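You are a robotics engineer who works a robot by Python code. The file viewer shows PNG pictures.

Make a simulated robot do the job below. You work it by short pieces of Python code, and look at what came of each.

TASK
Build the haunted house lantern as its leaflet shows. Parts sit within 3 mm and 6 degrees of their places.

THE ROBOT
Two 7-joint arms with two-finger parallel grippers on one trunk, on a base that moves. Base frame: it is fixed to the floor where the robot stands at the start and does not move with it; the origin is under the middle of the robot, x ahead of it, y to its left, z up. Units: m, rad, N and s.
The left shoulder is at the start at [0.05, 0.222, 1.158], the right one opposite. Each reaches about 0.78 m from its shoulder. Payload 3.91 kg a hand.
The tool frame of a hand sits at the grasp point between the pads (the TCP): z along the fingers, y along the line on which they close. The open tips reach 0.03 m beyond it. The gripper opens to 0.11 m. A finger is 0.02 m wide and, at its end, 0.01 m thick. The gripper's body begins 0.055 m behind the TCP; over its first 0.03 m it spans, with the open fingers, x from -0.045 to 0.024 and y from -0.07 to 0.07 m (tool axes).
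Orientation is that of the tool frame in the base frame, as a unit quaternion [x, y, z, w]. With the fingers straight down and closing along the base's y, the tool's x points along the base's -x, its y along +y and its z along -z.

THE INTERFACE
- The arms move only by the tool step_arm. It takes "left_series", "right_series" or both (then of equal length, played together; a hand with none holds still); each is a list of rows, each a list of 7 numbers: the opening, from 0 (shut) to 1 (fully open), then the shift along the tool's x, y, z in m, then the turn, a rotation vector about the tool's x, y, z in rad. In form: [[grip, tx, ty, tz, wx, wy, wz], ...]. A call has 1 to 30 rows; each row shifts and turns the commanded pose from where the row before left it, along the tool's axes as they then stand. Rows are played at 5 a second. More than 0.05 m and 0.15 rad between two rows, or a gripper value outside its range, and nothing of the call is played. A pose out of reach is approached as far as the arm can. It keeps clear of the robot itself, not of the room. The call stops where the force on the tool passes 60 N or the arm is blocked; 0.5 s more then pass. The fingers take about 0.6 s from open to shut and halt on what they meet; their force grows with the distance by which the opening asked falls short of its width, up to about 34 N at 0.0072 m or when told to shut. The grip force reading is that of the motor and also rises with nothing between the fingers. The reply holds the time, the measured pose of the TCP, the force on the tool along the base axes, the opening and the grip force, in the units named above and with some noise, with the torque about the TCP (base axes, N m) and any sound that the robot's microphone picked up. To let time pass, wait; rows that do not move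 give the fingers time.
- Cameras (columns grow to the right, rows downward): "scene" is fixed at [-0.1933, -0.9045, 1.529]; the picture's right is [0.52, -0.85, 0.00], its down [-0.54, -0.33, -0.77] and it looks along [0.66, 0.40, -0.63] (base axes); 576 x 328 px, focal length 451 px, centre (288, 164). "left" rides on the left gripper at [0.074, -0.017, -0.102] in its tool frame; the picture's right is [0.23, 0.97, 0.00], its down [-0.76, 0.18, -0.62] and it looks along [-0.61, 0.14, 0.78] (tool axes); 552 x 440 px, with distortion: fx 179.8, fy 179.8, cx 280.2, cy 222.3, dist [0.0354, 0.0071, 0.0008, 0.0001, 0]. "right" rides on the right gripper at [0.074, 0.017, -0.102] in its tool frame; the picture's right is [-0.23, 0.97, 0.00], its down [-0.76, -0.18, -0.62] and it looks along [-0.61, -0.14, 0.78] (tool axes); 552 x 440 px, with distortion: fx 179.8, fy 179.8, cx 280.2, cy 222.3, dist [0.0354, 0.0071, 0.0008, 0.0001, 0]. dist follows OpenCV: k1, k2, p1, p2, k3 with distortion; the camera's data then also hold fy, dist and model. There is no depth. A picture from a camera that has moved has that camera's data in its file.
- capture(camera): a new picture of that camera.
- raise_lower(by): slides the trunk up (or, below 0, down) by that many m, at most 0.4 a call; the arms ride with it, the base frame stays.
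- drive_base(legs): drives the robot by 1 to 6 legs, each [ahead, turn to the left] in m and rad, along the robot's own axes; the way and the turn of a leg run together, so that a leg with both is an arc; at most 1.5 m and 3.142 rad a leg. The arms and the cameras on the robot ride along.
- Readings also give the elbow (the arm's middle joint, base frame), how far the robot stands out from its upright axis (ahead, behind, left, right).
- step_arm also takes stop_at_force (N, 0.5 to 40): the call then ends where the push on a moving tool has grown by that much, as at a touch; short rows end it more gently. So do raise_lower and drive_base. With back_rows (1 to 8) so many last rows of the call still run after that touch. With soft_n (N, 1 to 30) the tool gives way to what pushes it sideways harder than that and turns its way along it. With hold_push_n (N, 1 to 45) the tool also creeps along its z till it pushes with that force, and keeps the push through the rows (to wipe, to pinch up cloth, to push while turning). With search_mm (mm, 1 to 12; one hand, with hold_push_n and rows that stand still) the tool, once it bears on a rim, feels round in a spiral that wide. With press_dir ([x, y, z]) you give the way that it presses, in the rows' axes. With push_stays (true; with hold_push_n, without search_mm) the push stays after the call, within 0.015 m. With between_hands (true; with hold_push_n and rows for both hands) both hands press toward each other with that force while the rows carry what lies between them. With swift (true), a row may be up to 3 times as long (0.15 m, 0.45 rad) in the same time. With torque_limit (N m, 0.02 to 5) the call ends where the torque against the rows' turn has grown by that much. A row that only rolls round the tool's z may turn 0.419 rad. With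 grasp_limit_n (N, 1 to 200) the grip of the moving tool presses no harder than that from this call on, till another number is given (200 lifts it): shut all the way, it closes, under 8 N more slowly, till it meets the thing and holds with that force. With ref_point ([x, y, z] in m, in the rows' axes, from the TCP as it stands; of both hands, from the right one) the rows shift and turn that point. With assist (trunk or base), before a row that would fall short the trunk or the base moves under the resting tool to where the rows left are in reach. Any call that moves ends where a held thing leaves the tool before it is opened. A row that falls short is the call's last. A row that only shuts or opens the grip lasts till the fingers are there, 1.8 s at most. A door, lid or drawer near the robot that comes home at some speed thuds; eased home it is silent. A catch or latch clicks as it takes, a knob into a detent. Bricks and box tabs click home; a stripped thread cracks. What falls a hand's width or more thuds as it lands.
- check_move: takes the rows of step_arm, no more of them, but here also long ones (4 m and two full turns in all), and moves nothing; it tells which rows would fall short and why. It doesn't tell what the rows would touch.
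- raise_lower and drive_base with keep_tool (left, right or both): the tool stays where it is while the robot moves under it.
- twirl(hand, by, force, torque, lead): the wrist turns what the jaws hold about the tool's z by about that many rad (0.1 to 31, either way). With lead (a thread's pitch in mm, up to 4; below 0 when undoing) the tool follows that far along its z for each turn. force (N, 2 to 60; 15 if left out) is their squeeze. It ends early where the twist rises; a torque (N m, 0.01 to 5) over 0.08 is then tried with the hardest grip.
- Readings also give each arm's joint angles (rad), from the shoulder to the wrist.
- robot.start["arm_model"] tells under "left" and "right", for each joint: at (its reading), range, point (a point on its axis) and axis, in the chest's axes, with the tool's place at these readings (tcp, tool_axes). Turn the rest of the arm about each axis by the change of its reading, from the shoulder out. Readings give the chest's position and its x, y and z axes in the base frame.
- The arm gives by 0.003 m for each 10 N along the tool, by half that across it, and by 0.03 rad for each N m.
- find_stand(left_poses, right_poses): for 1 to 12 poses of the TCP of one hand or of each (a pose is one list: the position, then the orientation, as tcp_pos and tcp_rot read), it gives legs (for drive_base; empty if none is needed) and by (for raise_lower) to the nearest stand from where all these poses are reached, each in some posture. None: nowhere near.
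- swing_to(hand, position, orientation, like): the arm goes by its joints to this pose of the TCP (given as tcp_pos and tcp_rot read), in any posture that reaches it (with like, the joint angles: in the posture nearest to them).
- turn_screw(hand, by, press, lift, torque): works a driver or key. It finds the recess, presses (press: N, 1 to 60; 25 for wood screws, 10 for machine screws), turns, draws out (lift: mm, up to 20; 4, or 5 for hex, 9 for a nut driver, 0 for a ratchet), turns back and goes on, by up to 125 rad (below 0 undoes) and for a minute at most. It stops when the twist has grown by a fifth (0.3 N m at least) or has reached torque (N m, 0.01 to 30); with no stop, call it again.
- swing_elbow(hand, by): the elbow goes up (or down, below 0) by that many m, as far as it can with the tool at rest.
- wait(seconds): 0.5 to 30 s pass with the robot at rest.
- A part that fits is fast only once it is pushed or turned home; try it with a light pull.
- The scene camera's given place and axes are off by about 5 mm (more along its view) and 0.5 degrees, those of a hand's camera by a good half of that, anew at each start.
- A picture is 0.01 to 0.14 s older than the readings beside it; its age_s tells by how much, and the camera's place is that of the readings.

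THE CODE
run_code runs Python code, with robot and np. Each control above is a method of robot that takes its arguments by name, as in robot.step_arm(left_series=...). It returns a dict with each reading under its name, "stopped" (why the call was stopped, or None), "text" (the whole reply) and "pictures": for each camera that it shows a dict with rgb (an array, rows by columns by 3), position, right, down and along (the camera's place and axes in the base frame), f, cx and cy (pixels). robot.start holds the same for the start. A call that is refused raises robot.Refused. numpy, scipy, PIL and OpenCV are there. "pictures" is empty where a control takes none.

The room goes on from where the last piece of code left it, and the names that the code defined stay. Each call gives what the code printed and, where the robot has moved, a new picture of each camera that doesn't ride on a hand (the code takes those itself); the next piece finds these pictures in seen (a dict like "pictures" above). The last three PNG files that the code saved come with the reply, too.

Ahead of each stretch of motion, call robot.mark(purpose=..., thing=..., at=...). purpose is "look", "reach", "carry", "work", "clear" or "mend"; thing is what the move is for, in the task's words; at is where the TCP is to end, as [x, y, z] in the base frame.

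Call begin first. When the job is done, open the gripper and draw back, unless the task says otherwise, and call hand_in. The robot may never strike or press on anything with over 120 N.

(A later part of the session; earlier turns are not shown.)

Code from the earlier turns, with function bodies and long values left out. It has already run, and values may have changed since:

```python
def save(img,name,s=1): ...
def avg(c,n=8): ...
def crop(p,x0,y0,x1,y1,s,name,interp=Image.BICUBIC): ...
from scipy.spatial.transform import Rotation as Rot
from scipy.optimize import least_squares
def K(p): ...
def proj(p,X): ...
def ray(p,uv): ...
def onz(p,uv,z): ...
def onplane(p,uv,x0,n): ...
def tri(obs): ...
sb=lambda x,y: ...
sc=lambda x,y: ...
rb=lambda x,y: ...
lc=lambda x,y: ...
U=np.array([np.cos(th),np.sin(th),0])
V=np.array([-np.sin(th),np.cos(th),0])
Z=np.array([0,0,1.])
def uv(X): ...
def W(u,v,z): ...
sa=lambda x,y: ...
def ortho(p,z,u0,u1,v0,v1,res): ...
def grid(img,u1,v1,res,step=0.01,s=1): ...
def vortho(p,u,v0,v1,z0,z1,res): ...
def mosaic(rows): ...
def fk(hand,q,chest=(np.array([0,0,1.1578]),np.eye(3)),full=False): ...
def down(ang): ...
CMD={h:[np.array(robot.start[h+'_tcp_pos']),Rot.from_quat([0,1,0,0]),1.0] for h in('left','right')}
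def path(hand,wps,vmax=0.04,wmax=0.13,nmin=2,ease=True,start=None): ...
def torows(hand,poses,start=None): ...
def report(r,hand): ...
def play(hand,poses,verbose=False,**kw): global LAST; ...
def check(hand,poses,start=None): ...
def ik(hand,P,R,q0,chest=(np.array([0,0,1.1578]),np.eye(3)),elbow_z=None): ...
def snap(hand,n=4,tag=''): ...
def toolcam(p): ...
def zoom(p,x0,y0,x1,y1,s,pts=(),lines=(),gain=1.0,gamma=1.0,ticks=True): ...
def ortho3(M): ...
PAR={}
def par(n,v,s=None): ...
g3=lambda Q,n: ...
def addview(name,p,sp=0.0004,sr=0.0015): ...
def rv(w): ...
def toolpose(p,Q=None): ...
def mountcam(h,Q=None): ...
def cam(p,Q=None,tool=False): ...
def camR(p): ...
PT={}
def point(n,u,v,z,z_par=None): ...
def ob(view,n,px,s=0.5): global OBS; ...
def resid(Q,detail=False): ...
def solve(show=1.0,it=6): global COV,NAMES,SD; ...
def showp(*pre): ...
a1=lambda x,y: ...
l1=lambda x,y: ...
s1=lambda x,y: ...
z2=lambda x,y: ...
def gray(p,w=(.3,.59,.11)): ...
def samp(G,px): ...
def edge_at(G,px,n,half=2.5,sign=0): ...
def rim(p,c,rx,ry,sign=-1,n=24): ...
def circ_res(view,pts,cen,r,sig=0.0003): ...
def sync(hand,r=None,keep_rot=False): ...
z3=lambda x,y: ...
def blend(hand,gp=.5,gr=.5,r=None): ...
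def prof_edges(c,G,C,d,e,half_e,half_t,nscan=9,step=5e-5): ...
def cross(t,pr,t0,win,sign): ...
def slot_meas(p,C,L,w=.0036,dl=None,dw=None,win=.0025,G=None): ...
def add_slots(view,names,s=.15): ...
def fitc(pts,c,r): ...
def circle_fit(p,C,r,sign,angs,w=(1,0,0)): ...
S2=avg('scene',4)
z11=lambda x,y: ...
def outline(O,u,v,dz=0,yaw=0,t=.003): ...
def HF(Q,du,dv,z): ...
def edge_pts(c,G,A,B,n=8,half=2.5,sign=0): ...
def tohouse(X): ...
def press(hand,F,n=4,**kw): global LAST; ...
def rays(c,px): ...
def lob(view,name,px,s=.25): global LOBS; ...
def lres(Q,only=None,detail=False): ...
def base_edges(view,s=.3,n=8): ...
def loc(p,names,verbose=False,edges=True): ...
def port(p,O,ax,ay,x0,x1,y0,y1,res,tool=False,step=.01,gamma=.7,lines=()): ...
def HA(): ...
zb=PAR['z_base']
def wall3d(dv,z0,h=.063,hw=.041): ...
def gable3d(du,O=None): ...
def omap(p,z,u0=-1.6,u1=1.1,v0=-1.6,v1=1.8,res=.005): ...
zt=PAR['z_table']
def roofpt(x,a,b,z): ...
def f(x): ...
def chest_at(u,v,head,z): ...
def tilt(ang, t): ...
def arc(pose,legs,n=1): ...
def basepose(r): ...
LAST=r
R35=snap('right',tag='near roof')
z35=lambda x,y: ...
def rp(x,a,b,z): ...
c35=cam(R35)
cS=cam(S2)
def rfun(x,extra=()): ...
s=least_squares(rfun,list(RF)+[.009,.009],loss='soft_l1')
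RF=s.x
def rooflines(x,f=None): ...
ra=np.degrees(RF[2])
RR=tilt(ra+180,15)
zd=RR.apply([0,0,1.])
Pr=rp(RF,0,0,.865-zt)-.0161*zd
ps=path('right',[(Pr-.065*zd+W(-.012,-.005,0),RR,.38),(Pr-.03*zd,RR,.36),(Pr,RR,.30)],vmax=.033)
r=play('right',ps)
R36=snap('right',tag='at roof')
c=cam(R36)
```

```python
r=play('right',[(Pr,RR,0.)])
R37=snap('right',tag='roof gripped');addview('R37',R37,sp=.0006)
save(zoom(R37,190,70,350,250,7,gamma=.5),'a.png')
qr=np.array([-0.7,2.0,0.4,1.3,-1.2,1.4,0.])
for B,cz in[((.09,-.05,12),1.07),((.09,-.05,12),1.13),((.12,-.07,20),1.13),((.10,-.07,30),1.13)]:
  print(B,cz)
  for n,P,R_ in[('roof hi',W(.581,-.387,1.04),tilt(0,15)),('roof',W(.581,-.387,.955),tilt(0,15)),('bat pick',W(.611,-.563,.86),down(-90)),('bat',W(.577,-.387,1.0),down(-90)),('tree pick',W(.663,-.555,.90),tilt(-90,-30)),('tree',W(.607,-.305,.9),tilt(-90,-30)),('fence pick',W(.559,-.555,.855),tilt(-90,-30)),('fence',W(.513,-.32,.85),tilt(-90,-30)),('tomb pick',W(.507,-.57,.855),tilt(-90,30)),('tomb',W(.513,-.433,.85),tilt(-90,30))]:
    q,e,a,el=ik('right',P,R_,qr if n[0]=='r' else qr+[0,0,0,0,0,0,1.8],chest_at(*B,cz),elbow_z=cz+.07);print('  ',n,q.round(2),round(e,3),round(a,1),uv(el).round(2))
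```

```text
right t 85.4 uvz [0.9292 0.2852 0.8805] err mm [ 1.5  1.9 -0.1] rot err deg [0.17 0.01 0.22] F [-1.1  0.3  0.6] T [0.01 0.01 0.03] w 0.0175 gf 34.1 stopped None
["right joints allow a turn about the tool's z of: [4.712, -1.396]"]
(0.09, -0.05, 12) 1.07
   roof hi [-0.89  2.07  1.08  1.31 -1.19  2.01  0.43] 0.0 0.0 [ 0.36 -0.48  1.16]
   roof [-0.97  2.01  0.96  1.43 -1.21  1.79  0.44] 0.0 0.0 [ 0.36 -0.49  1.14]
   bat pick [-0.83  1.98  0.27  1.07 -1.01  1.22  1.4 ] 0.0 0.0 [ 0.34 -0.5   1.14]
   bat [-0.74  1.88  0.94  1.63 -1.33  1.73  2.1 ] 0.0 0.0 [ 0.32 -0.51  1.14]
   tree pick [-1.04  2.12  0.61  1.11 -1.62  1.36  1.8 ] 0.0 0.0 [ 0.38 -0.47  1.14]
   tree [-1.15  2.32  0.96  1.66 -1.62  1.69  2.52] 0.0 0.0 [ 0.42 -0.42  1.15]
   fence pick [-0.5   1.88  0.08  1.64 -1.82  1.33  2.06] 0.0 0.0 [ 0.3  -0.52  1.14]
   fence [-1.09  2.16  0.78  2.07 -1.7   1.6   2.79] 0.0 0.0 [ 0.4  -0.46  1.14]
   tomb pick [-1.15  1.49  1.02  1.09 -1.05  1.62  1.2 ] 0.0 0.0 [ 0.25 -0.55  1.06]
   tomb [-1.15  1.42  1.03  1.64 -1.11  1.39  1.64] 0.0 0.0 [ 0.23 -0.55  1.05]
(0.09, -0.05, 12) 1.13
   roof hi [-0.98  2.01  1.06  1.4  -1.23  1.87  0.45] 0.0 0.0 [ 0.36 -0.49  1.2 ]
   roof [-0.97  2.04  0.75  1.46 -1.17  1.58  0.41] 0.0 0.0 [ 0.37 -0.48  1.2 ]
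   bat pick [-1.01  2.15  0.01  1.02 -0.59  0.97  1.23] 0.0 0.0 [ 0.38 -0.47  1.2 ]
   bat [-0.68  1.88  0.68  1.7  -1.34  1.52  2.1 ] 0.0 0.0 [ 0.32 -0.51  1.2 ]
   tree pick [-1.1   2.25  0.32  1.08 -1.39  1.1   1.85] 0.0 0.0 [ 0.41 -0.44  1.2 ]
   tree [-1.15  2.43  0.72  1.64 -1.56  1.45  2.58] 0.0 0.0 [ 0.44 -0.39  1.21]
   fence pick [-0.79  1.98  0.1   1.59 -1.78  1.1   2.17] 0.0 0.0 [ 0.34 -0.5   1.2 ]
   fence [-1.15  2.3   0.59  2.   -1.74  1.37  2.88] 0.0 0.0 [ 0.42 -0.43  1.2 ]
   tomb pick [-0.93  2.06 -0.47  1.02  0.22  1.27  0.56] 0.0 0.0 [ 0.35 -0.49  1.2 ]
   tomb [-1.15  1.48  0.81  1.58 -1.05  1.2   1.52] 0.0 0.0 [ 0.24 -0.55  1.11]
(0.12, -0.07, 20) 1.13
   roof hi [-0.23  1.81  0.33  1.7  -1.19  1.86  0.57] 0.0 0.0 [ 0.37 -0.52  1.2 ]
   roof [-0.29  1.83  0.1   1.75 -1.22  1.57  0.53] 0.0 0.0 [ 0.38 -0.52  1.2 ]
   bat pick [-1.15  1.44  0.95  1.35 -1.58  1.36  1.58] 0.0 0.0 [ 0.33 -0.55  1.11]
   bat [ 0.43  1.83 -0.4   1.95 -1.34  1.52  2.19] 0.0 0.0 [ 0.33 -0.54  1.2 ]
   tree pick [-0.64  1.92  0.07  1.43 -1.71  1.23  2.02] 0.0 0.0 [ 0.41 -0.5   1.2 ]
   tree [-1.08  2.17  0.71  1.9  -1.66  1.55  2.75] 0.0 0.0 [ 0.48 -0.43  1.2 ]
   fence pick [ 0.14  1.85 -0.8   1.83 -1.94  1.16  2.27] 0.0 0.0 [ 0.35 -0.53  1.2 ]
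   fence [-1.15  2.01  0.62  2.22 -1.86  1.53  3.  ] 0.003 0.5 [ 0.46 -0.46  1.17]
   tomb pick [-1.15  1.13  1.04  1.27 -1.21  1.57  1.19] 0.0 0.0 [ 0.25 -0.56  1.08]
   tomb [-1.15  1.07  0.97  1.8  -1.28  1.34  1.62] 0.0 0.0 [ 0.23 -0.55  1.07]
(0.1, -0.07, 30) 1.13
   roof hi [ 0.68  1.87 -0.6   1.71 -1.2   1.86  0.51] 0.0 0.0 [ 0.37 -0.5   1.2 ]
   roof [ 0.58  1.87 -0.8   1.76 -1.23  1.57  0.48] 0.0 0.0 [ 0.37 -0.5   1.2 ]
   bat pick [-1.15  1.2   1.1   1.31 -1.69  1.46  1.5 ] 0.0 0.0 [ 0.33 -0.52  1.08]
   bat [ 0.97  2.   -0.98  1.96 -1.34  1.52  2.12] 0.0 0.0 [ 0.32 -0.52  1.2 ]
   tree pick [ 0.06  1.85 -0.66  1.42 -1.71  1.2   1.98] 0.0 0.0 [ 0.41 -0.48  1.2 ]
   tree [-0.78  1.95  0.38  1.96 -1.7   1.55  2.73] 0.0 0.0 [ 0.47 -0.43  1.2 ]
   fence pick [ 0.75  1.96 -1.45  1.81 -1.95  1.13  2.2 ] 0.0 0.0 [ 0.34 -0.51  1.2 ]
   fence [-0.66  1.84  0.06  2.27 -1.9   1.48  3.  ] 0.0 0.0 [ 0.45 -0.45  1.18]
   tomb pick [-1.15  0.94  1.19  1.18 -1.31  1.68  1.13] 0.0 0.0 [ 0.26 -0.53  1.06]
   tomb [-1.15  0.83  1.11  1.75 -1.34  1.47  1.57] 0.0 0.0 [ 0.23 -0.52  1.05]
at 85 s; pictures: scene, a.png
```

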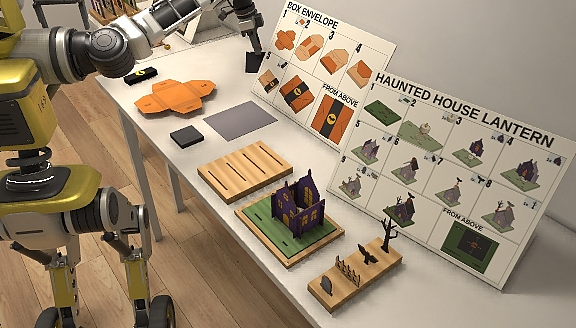

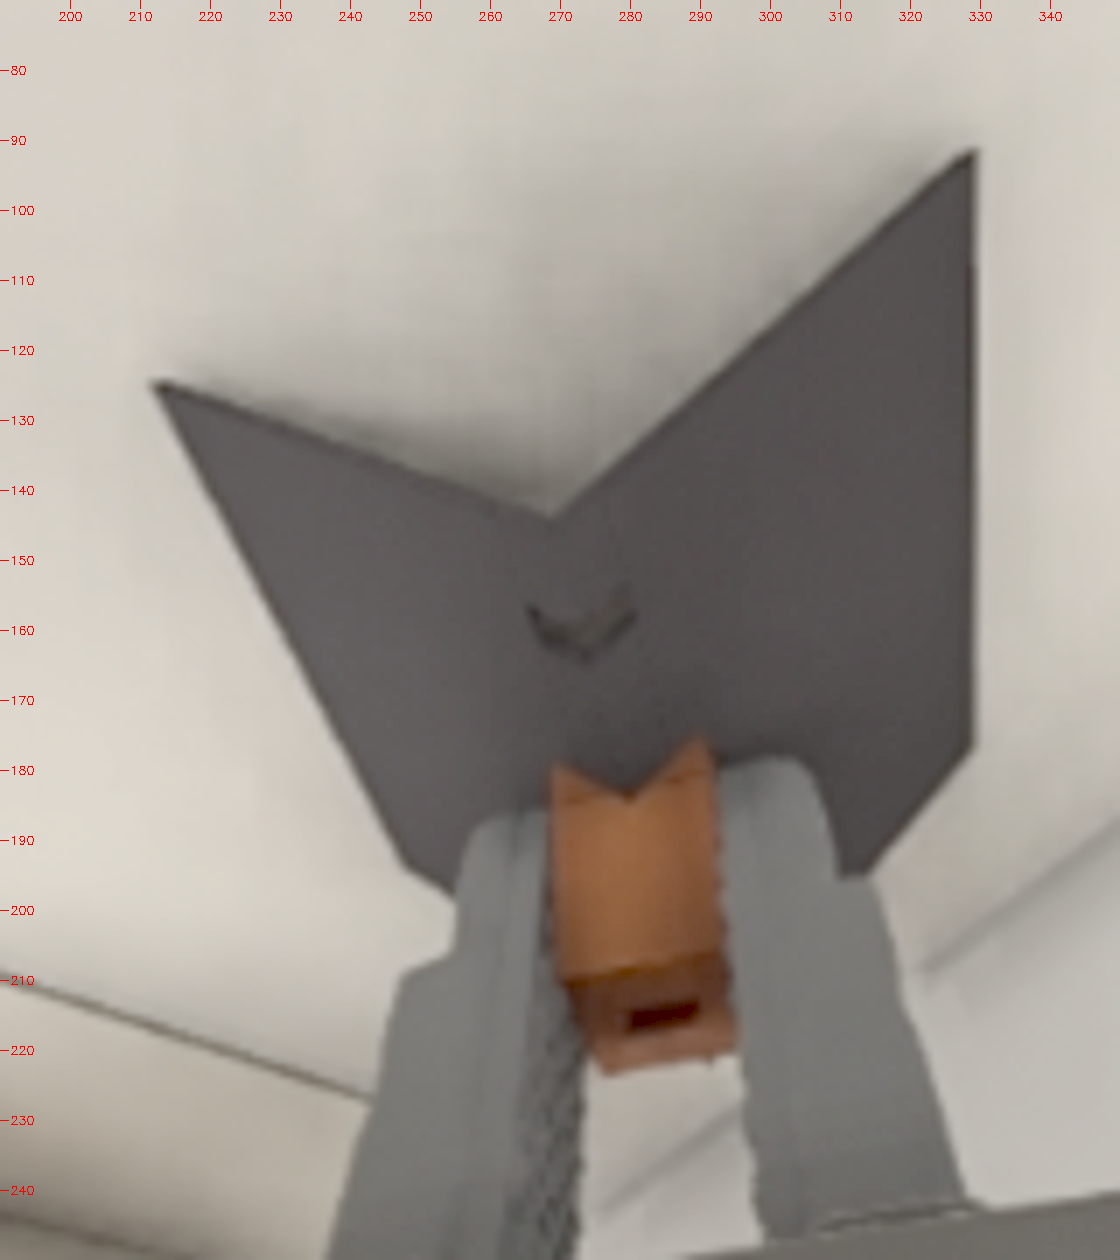

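```python
blend('right',.4,.4)
cA=uv(LAST['chest position']);hA=np.degrees(LAST['robot x, y, heading'][2])+21.5
legs=[[-.275,0.],[.05,-.835]]
B=arc((cA[0],cA[1],hA),legs)[-1];print(B)
def toA(u,v,z):
    a=np.radians(hA-B[2]);d=np.array([u-B[0],v-B[1]]);return W(cA[0]+np.cos(a)*d[0]-np.sin(a)*d[1],cA[1]+np.sin(a)*d[0]+np.cos(a)*d[1],z)
Pcar=toA(.47,-.365,1.025);Rcar=tilt(hA-B[2],15);print(uv(Pcar))
p0=CMD['right'][0]
ps=path('right',[(p0+.03*Z,RR),(W(.86,.285,.975),tilt(ra+180-22,15)),(Pcar,Rcar)],vmax=.028)
rr=robot.check_move(right_series=torows('right',ps));print(len(ps),rr['text'])
rel=uv(Pcar)[:2]-cA[:2]
print([(np.array(b[:2])+Rot.from_euler('z',b[2]-hA,degrees=True).apply([*rel,0])[:2]).round(2).tolist() for b in arc((cA[0],cA[1],hA),legs,5)])
if 'every row' in rr['text']:
    robot.mark(purpose='carry',thing='roof',at=list(map(float,W(.581,-.387,.955))))
    r=play('right',ps);print(r['right_joint angles'],r['chest position'])
    R38=snap('right',tag='roof lifted');addview('R38',R38,sp=.0006)
    save(mosaic([[zoom(R37,190,70,350,250,5,gamma=.5),zoom(R38,190,70,350,250,5,gamma=.5)]]),'a.png')
```

```text
(np.float64(0.09237371486119421), np.float64(-0.04429830192064162), np.float64(11.988900600828337))
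[0.6824 0.2297 1.025 ]
16 every row is in reach
[[0.65, 0.18], [0.63, 0.13], [0.6, 0.09], [0.57, 0.04], [0.54, -0.01], [0.55, -0.08], [0.55, -0.16], [0.54, -0.23], [0.51, -0.3], [0.47, -0.36]]
right t 88.9 uvz [0.682  0.2297 1.025 ] err mm [-0.5  0.1  0. ] rot err deg [ 0.02 -0.28  0.02] F [ 0.2 -0.2 -0.3] T [0.02 0.04 0.  ] w 0.0175 gf 33.6 stopped None
["right joints allow a turn about the tool's z of: [2.793, -3.665]"]
[-0.003, 2.135, 0.075, 1.887, -0.885, 1.686, 0.52] [0.2383, 0.0833, 1.0698]
at 89 s; pictures: scene, a.png
```

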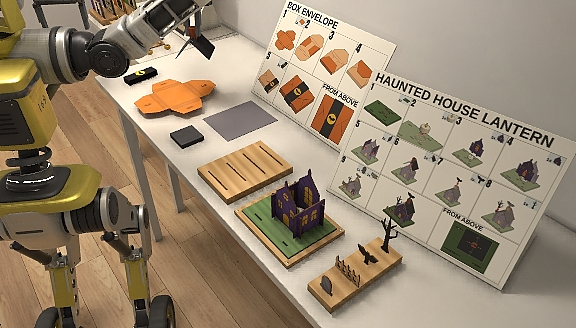

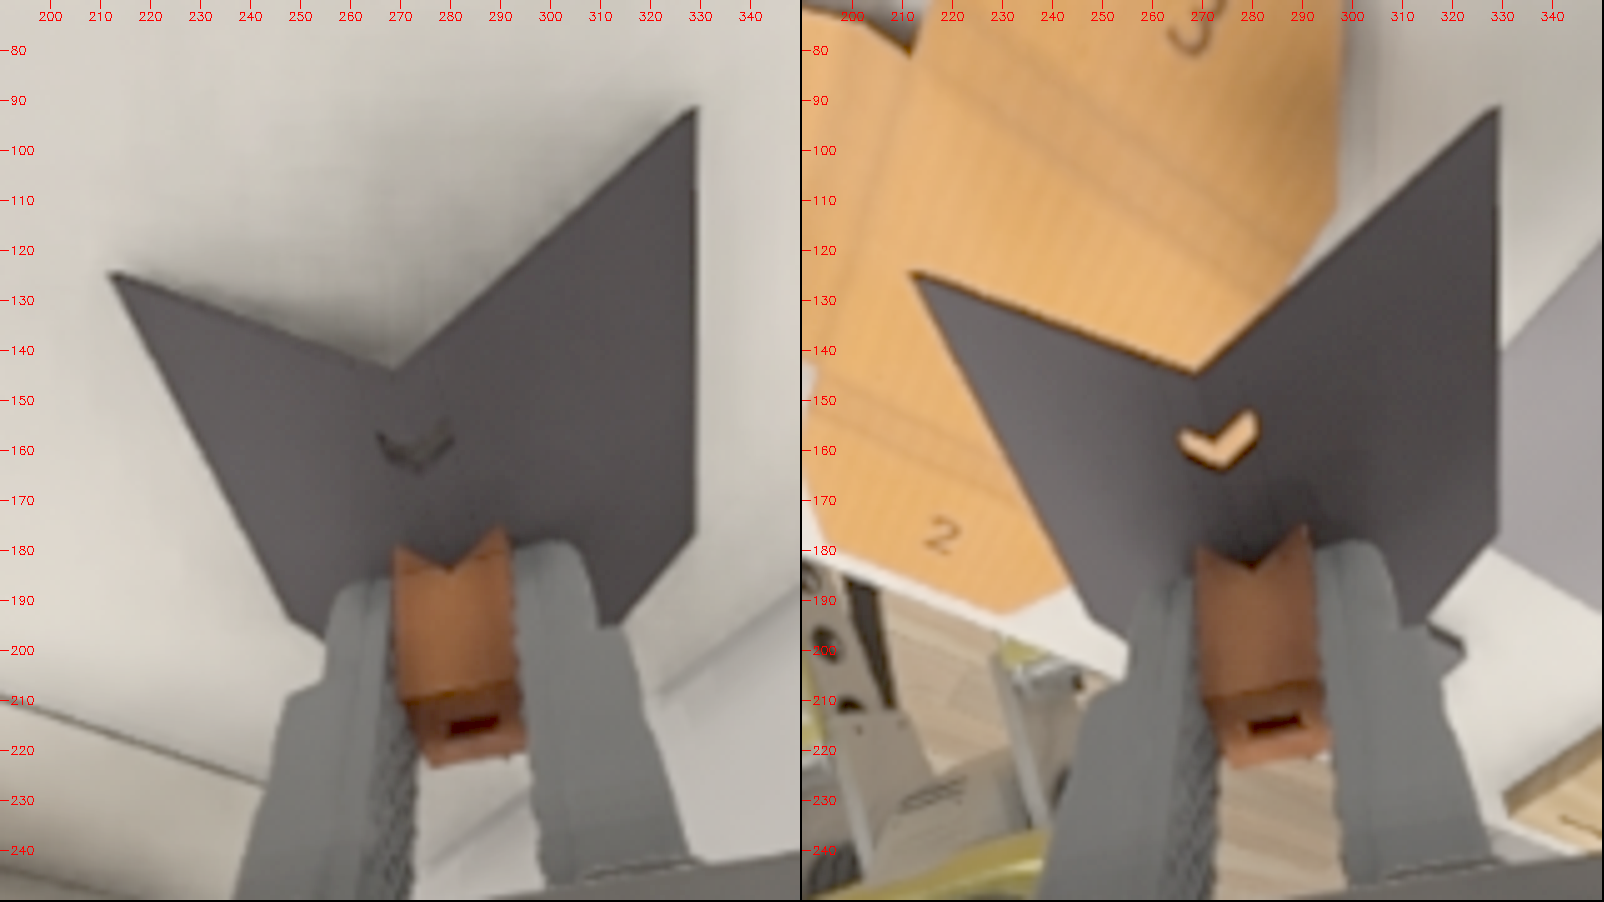

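```python
r=robot.drive_base(legs=legs);LAST=r;print(r['text'])
sync('right');sync('left');print(uv(CMD['right'][0]),uv(r['chest position']),np.degrees(r['robot x, y, heading'][2])+21.5)
R39=snap('right',tag='roof near house');addview('R39',R39,sp=.001,sr=.003)
save(R39['rgb'],'a.png',3)
```

```text
t: 93.2
left_tcp_pos: [0.5118, -0.1489, 1.0023]
left_tcp_rot: [0.076, 0.997, 0.0, 0.001]
left_ft_force: [0.5, -0.6, 0.1]
left_ft_torque: [0.0, -0.01, 0.0]
left_gripper_width: 0.11
left_grip_force: 0.0
left_joint angles: [1.808, 0.192, -1.487, 1.391, -1.361, 1.737, -1.915]
left_elbow: [0.4391, 0.126, 1.1397]
right_tcp_pos: [0.3038, -0.5128, 1.0257]
right_tcp_rot: [0.975, -0.181, -0.128, -0.022]
right_ft_force: [0.6, 0.0, -0.2]
right_ft_torque: [0.02, 0.0, -0.04]
right_gripper_width: 0.0175
right_grip_force: 33.7
right_joint angles: [-0.005, 2.135, 0.075, 1.885, -0.887, 1.688, 0.517]
right_elbow: [0.0653, -0.5565, 1.231]
trunk travel left (down, up): [-0.312, 0.17]
robot x, y, heading: [0.0683, -0.0802, -0.156]
stands out: [0.496, 0.293, 0.32, 0.543]
chest position: [0.067, -0.0774, 1.0709]
chest axes: [[0.9877, -0.1563, 0.0], [0.1563, 0.9877, 0.0001], [0.0, -0.0001, 1.0]]
[ 0.4706 -0.3658  1.0257] [ 0.0907 -0.0475  1.0709] 12.561858395959158
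at 93 s; pictures: scene, a.png
```

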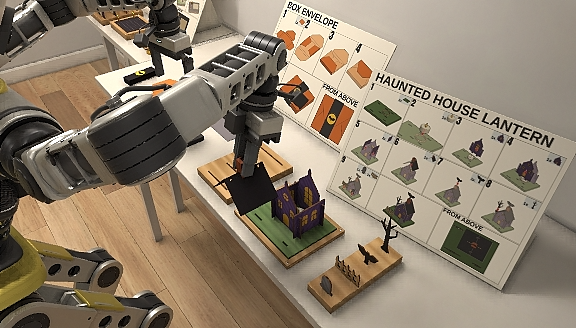

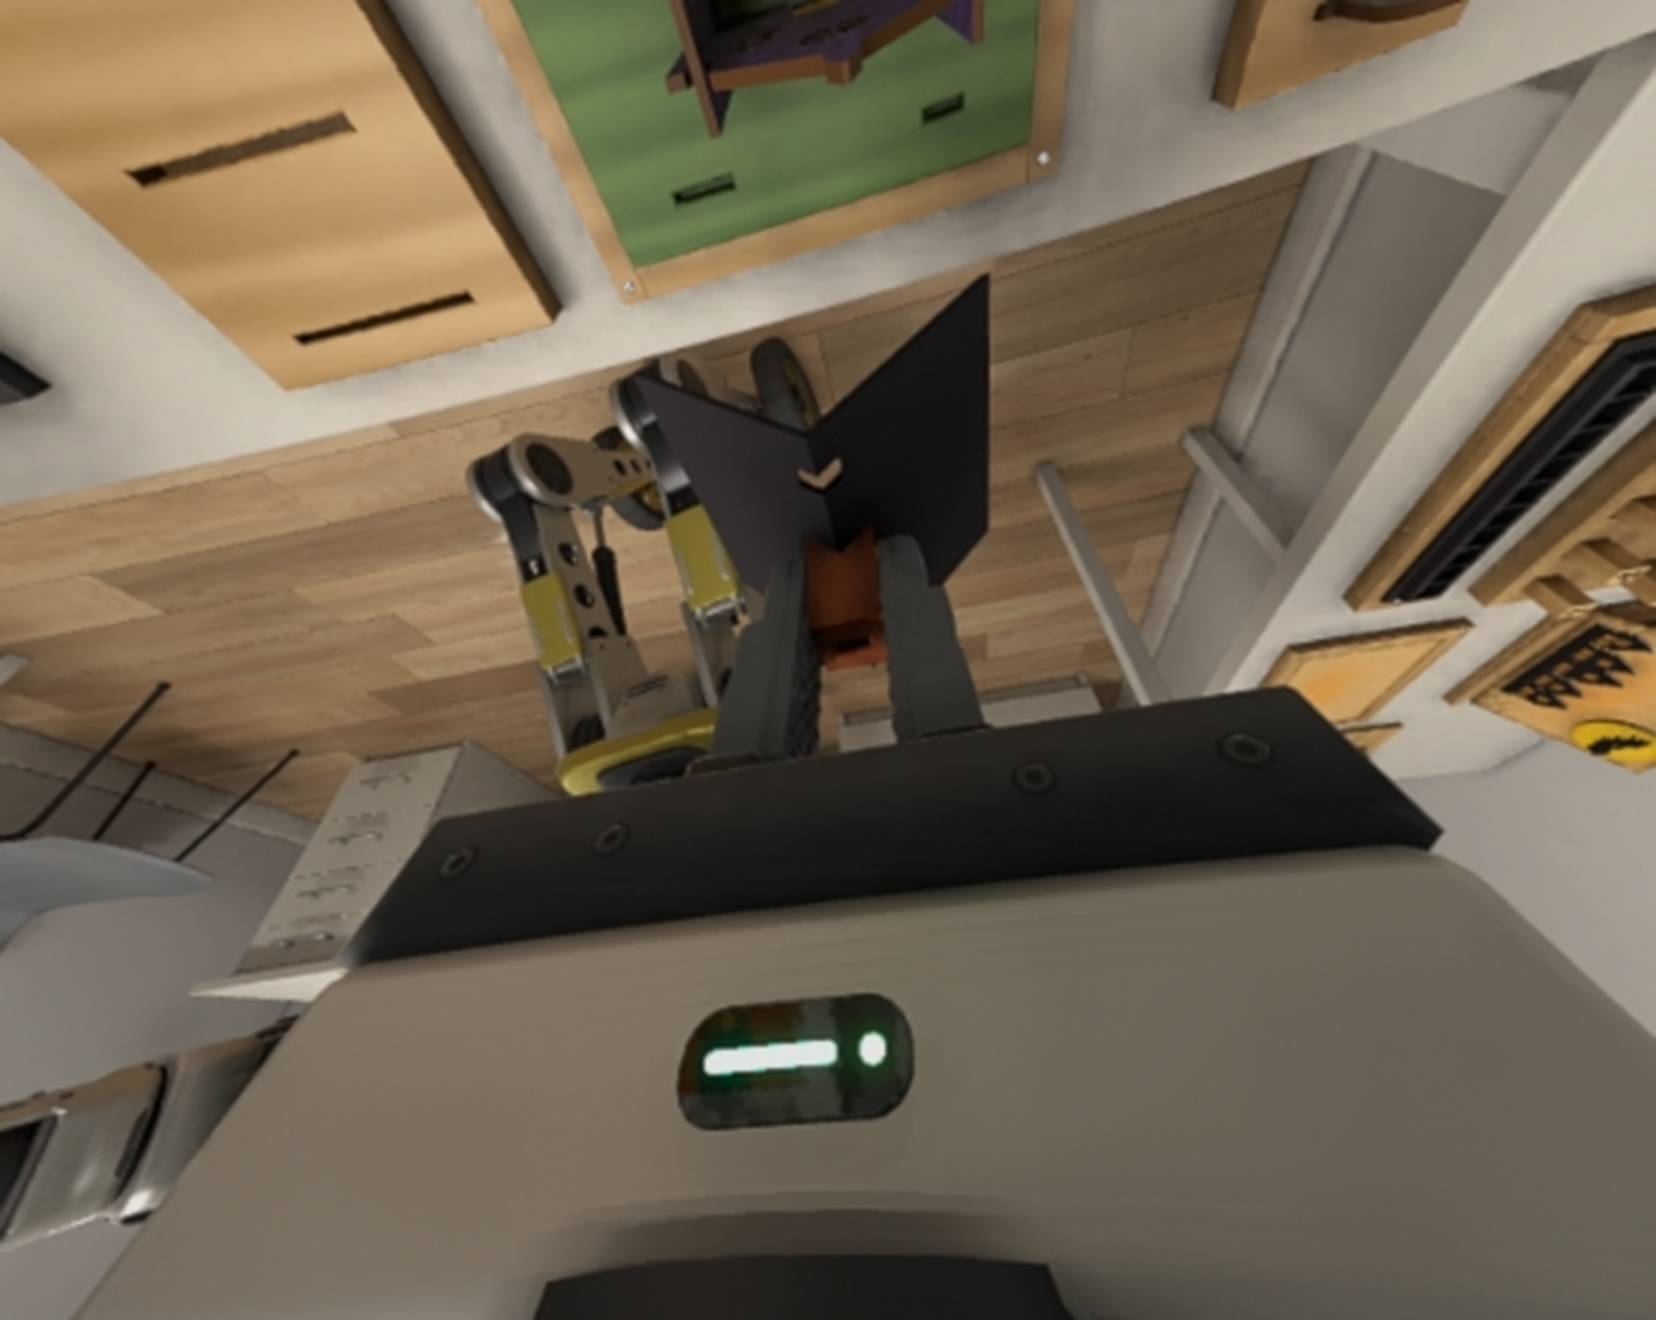

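```python
P_,R_=loc(R39,['s_fence','s_tomb'],True);print(uv(P_))
save(zoom(R38,205,85,340,230,11,gamma=.45),'a.png')
S13=avg('scene',6);S13['hand']='scene';addview('S13',S13)
save(zoom(S13,215,150,335,245,13,gamma=.6),'b.png')
```

```text
s_fence [ 0.1307 -0.0188  0.    ] w 4.48 l 25.69
s_tomb [0.1423 0.2136 0.    ] w 3.97 l 15.35
R39 {'far': 0, 'near': 8, 'left': 4, 'right': 2} rms 0.65 max 1.32 sigma dev mm [ 0.05 -0.61  0.57] deg [-0.03 -0.05  0.04]
[ 0.4706 -0.3664  1.0263]
at 93 s; pictures: a.png, b.png
```

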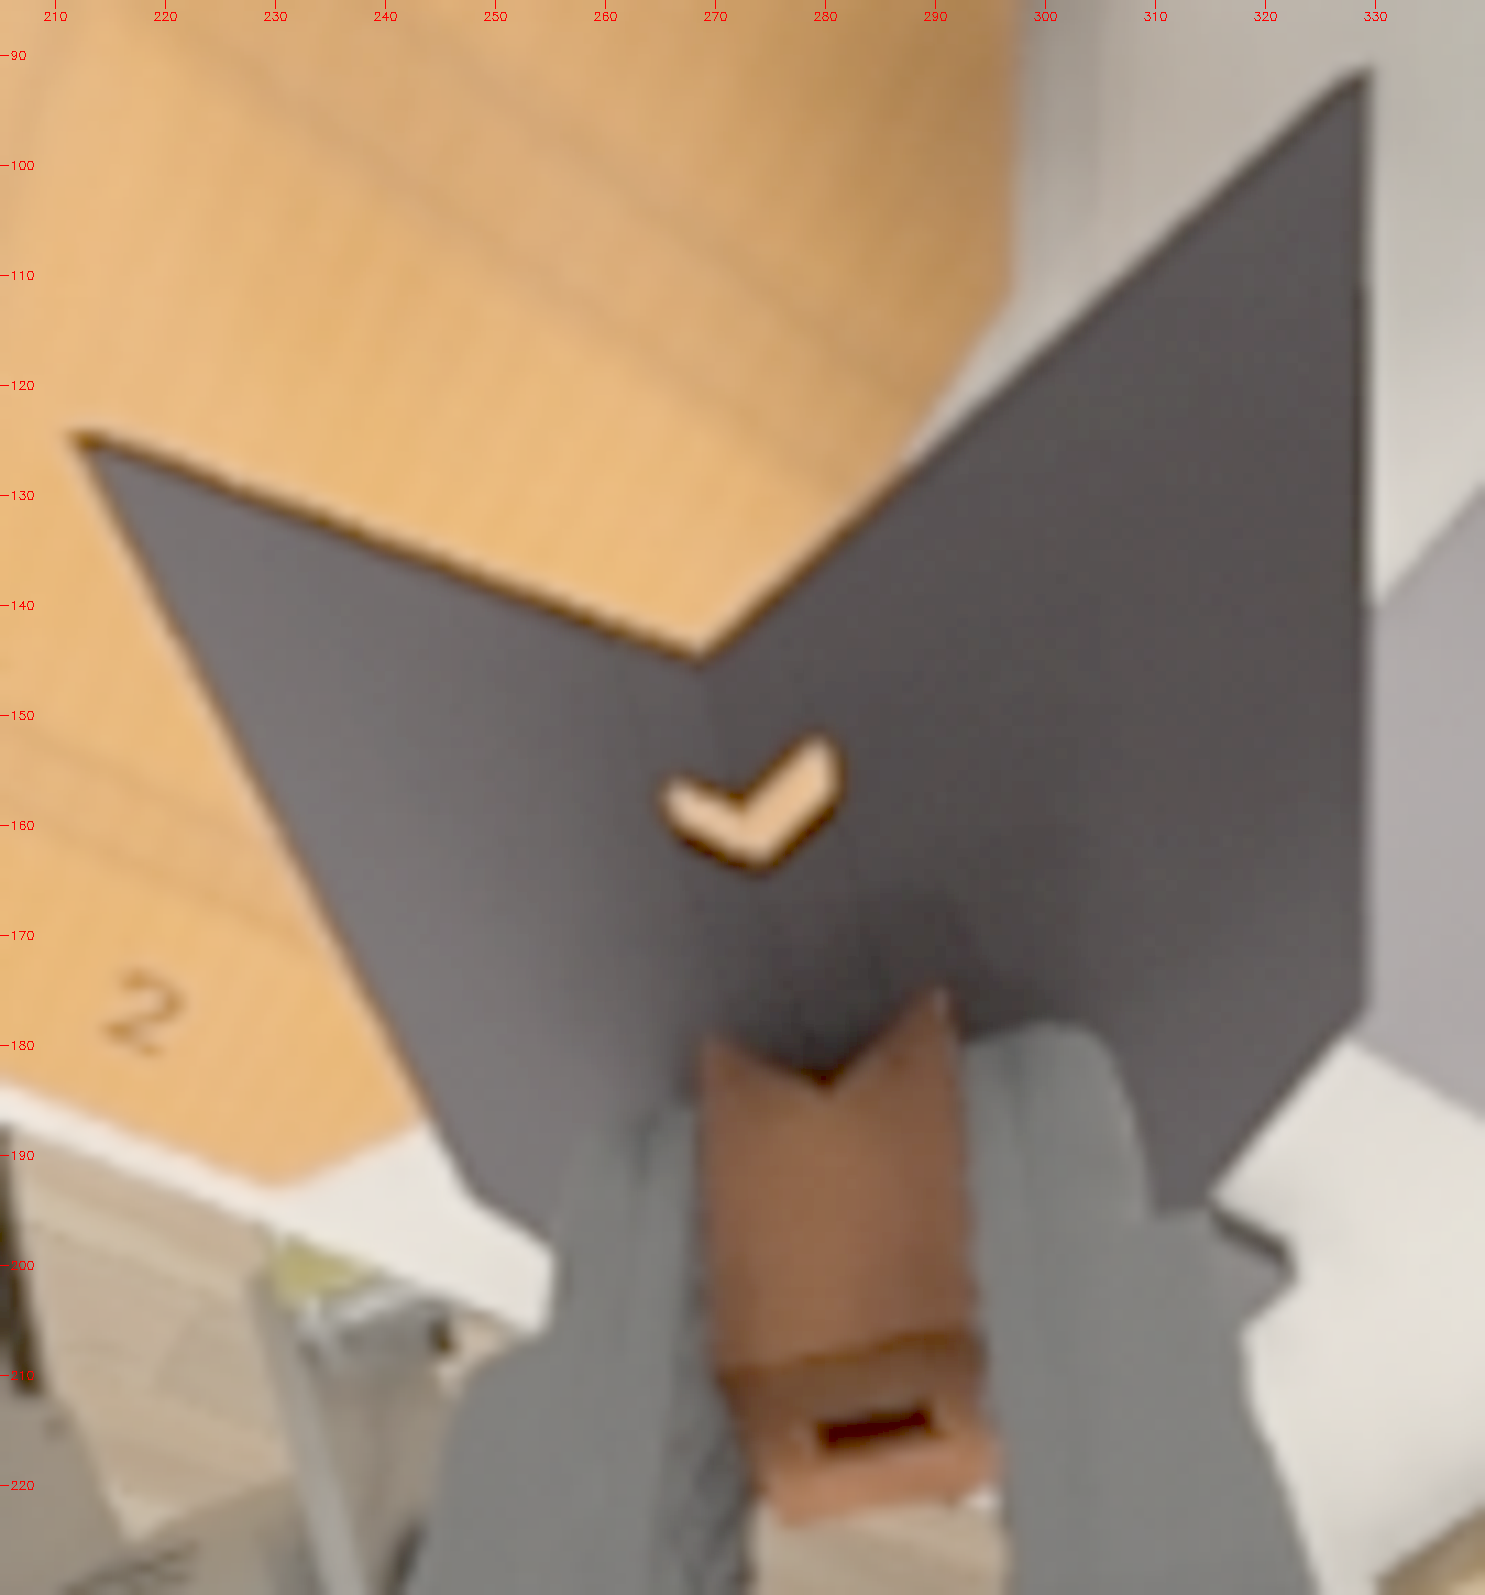

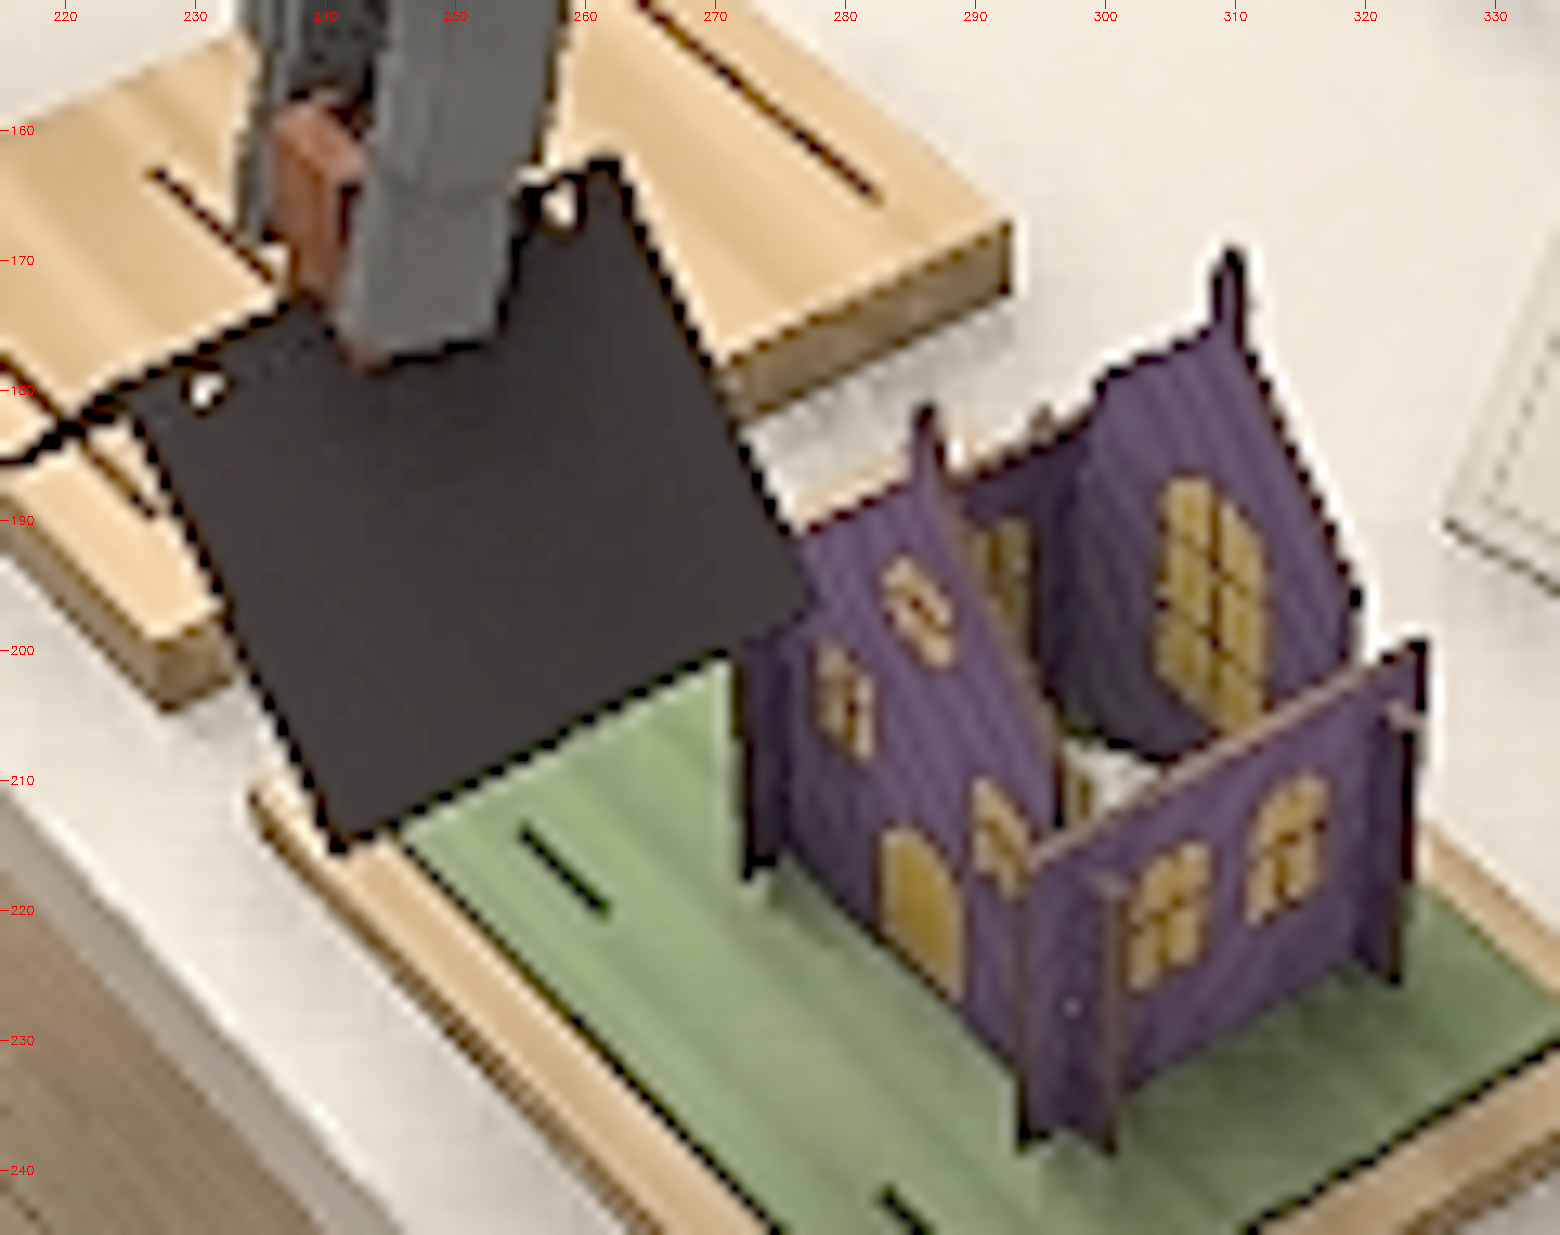

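```python
z38=lambda x,y:(205+x/11,85+y/11);s13=lambda x,y:(215+x/13,150+y/13)
tc=cam(R38,tool=True);cS13=cam(S13);P39,R39m=toolpose(R39);P37,R37m=toolpose(R37)
d0=np.cos(RF[2])*U+np.sin(RF[2])*V;Rroof=np.array([d0,np.cross(Z,d0),Z]).T
Rrt0=RR.as_matrix().T@Rroof;trt0=RR.as_matrix().T@(rp(RF,0,0,0)-Pr)
def roof_in_tool(y):return trt0+y[:3],rv(y[3:6])@Rrt0
def rfun2(X):
    x=X[:9];y=X[9:15];hl,hw,H,Hc,cw,cl=x[3:9];t,R=roof_in_tool(y);T=lambda a,b,z:t+R@[a,b,z]
    e=list(rfun(x)*.7)
    m=[(-hl,-hw,.001,(66,432),.4),(-hl,hw,.001,(1374,62),.4),(hl,hw,.001,(1370,1015),.4),(hl,-hw,.001,(476,1198),.4),(-hl,0,H-.0022,(700,648),.3),(-.030,0,H-.0011,(751,834),.3),
       (-cl,0,H,(826,1092),.4),(-cl,-cw,Hc,(720,1375),.5),(-cl,cw,Hc,(985,1322),.5),(cl,-cw,Hc,(782,1526),.5),(0,0,Hc,(876,1427),.3)]
    e+=list(((proj(tc,[T(*k[:3]) for k in m])-np.array([z38(*k[3]) for k in m]))/np.array([k[4] for k in m])[:,None]).ravel())
    m=[(hl,hw,.001,(338,860)),(-hl,hw,.001,(815,597)),(-hl,0,H,(612,153))]
    e+=list((proj(cS13,[P39+R39m@T(*k[:3]) for k in m])-np.array([s13(*k[3]) for k in m])).ravel()/.5)
    e+=[((P37+R37m@T(a*hl,b*hw,0))[2]-zt)/.0012 for a in(1,-1) for b in(1,-1)]+[(cw-.009)/.0002,(cl-.009)/.0002]
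    return np.array(e)
s=least_squares(rfun2,np.r_[RF,np.zeros(6)],loss='soft_l1',x_scale=1e-3);RX=s.x[:9];ty=s.x[9:]
cov=np.linalg.inv(s.jac.T@s.jac);print(RX*1e3,'\n',ty*1e3,'\n',np.sqrt(np.diag(cov))[3:]*1e3,'\n',s.fun[26:].round(1))
trt,Rrt=roof_in_tool(ty);Hr=RX[5]
print('notches in tool',(trt+Rrt@[-.03,0,Hr])*1e3,(trt+Rrt@[.03,0,Hr])*1e3,'ridge dir',Rrt[:,0],'up',Rrt[:,2])
```

```text
[ 931.5185  280.6015 -698.1511   42.1307   48.9201   53.2253   77.2089    8.9049    8.9602] 
 [-1.3638 -0.1724  0.9529  0.1565  8.5797  0.7676] 
 [0.2162 0.2068 0.6127 0.4837 0.1525 0.1579 0.233  0.1754 0.4395 3.06   5.9749 2.5965] 
 [ 0.4  0.1 -0.2  0.3 -0.  -0.6 -0.3  0.5 -0.1 -0.2  0.5  0.1  0.4 -0.  -1.  -0.6 -0.  -0.4 -0.2  0.1  0.1  0.8 -0.  -0.3  1.8 -0.3  0.3 -0.8 -0.8 -1.  -0.1
 -0.2 -0.5 -0.2]
notches in tool [30.2887 -0.1516 21.0392] [-27.5315  -0.1985  37.065 ] ridge dir [-0.9637 -0.0008  0.2671] up [-0.2671 -0.0001 -0.9637]
at 93 s; pictures: none, as the robot has not moved
```

```python
CMD['right'][0]=.5*CMD['right'][0]+.5*P39;CMD['right'][1]=Rot.from_matrix(R39m)
RT=tilt(np.degrees(PAR['hyaw']),15.3);ridge_t=trt+Rrt@[0,0,Hr]
def roof_tcp(du,dv,h):return HF(PAR,du,dv,zb+h)-RT.apply(ridge_t)
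ps=path('right',[(roof_tcp(-.02,.002,.163),RT),(roof_tcp(0,0,.152),RT),(roof_tcp(0,0,.138),RT)],vmax=.025);check('right',ps)
r=play('right',ps);print(r['right_joint angles'])
R40=snap('right',tag='roof over spikes');addview('R40',R40,sp=.001,sr=.002)
P_,R_=loc(R40,['s_tree'],True)
def roofrep(P_,R_):print('notches',tohouse(P_+R_@(trt+Rrt@[-.03,0,Hr])),tohouse(P_+R_@(trt+Rrt@[.03,0,Hr])))
roofrep(P_,R_);c=cam(R40)
S14=avg('scene',6);S14['hand']='scene';addview('S14',S14)
save(mosaic([[zoom(R40,200,80,350,230,6,gamma=.55,lines=[proj(c,gable3d(.0301)[1])]),zoom(S14,260,140,345,245,9,gamma=.55)]]),'a.png')
```

```text
every row is in reach
right t 95.2 uvz [ 0.585  -0.3874  0.9805] err mm [ 1.8 -0.3 -0.5] rot err deg [-0.1  -0.25  0.22] F [ 0.4  0.8 -0.6] T [-0.01 -0.   -0.01] w 0.0175 gf 34.4 stopped None
["right joints allow a turn about the tool's z of: [2.967, -3.316]"]
[-0.579, 2.274, 0.283, 1.398, -0.846, 1.573, 0.25]
s_tree [-0.3831  0.4508  0.    ] w 3.54 l 14.59
R40 {'far': 8, 'near': 1, 'left': 8, 'right': 2} rms 0.79 max 2.85 sigma dev mm [-2.12 -0.63  0.22] deg [-0.02  0.07 -0.16]
notches [ 29.8075  -0.9836 137.8774] [-30.1913  -0.9991 137.4929]
at 95 s; pictures: scene, a.png
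```

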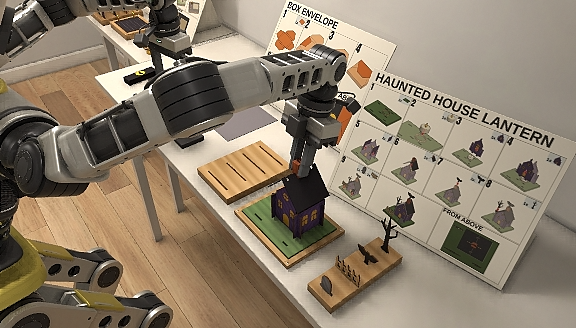

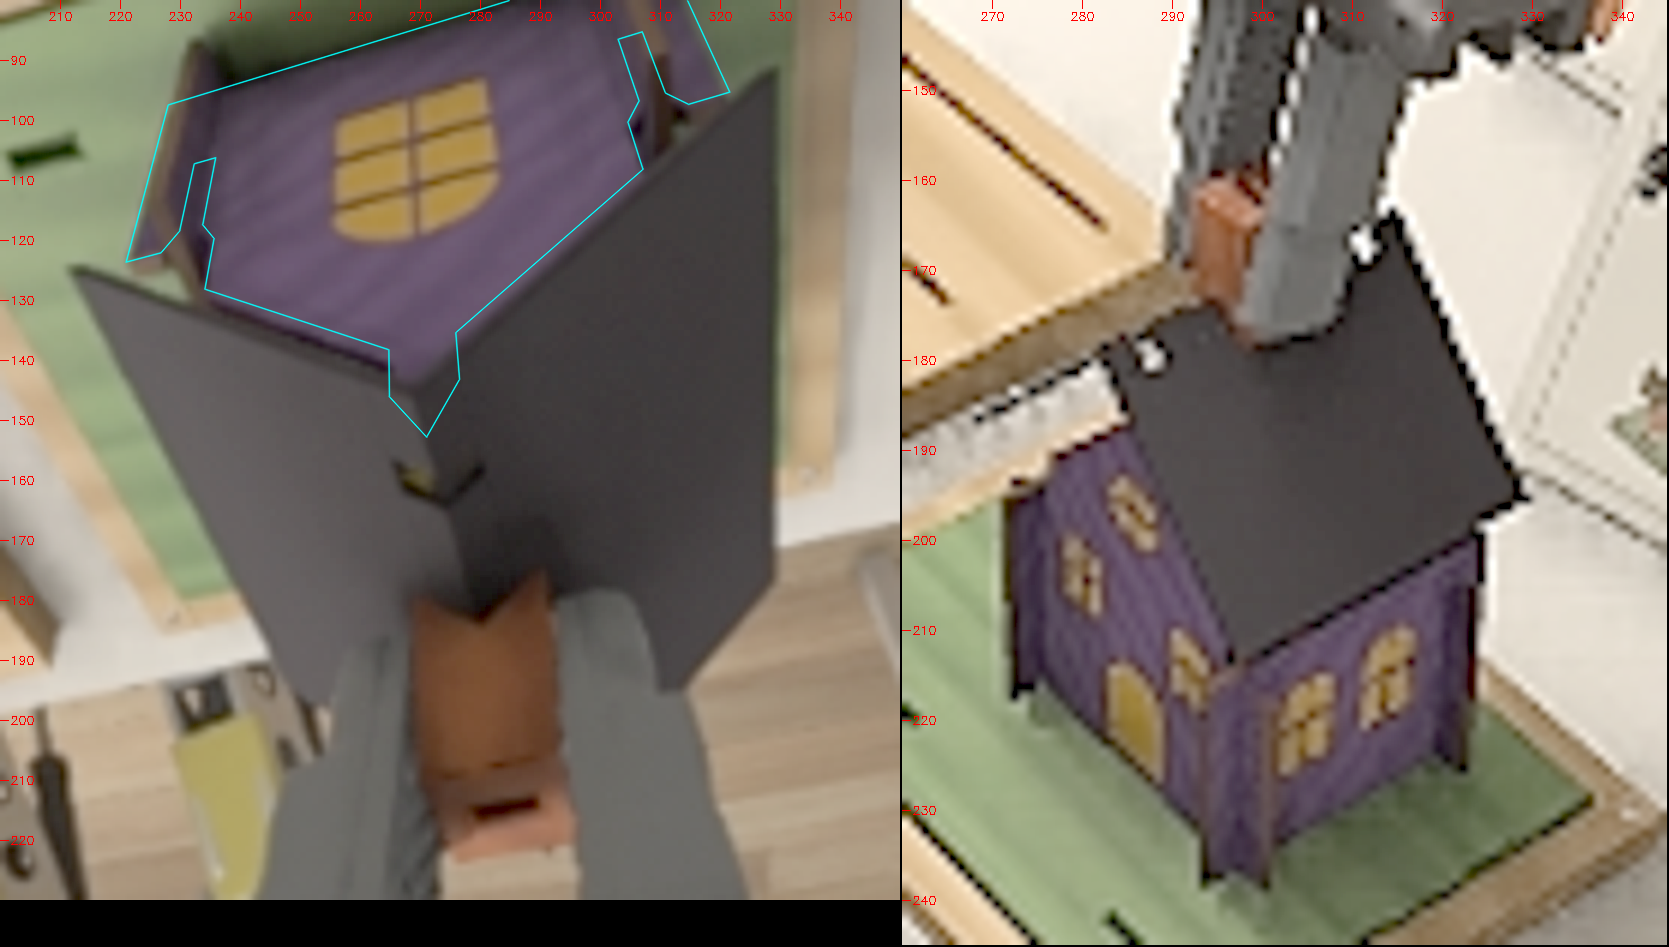

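```python
robot.mark(purpose='work',thing='roof',at=list(map(float,roof_tcp(0,0,.115))))
p1=CMD['right'][0]+W(.0001,.0007,0)
zs=[.002,.005,.008,.011,.014,.017,.019,.021,.023,.025,.027,.028]
r=play('right',[(p1-z*Z,RT,0.) for z in zs],stop_at_force=4)
R41=snap('right',tag='roof down');addview('R41',R41,sp=.001,sr=.002)
P_,R_=loc(R41,['s_tree']);roofrep(P_,R_);c=cam(R41)
S15=avg('scene',6);S15['hand']='scene';addview('S15',S15)
save(mosaic([[zoom(R41,200,80,350,230,6,gamma=.55),zoom(S15,260,140,345,245,9,gamma=.55)]]),'a.png')
```

```text
right t 97.9 uvz [ 0.5833 -0.3859  0.9598] err mm [0.1 0.5 6.8] rot err deg [-0.22 -0.27  0.23] F [0.1 0.1 0.2] T [-0.03 -0.04  0.  ] w 0.0175 gf 34.0 stopped stopped in row 11 (right hand): the force on the tool changed by as much as was asked; the commanded pose now lies on the row's line, as far along as the tool got
["right joints allow a turn about the tool's z of: [2.967, -3.316]", "stopped in row 11 (right hand): the force on the tool changed by as much as was asked; the commanded pose now lies on the row's line, as far along as the tool got"]
R41 {'far': 8, 'near': 1, 'left': 8, 'right': 8} rms 1.01 max 4.19 sigma dev mm [-0.42 -0.77  0.39] deg [-0.04  0.05 -0.16]
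notches [ 29.8738   0.3004 117.3643] [-30.1246   0.2697 116.9325]
at 98 s; pictures: scene, a.png
```

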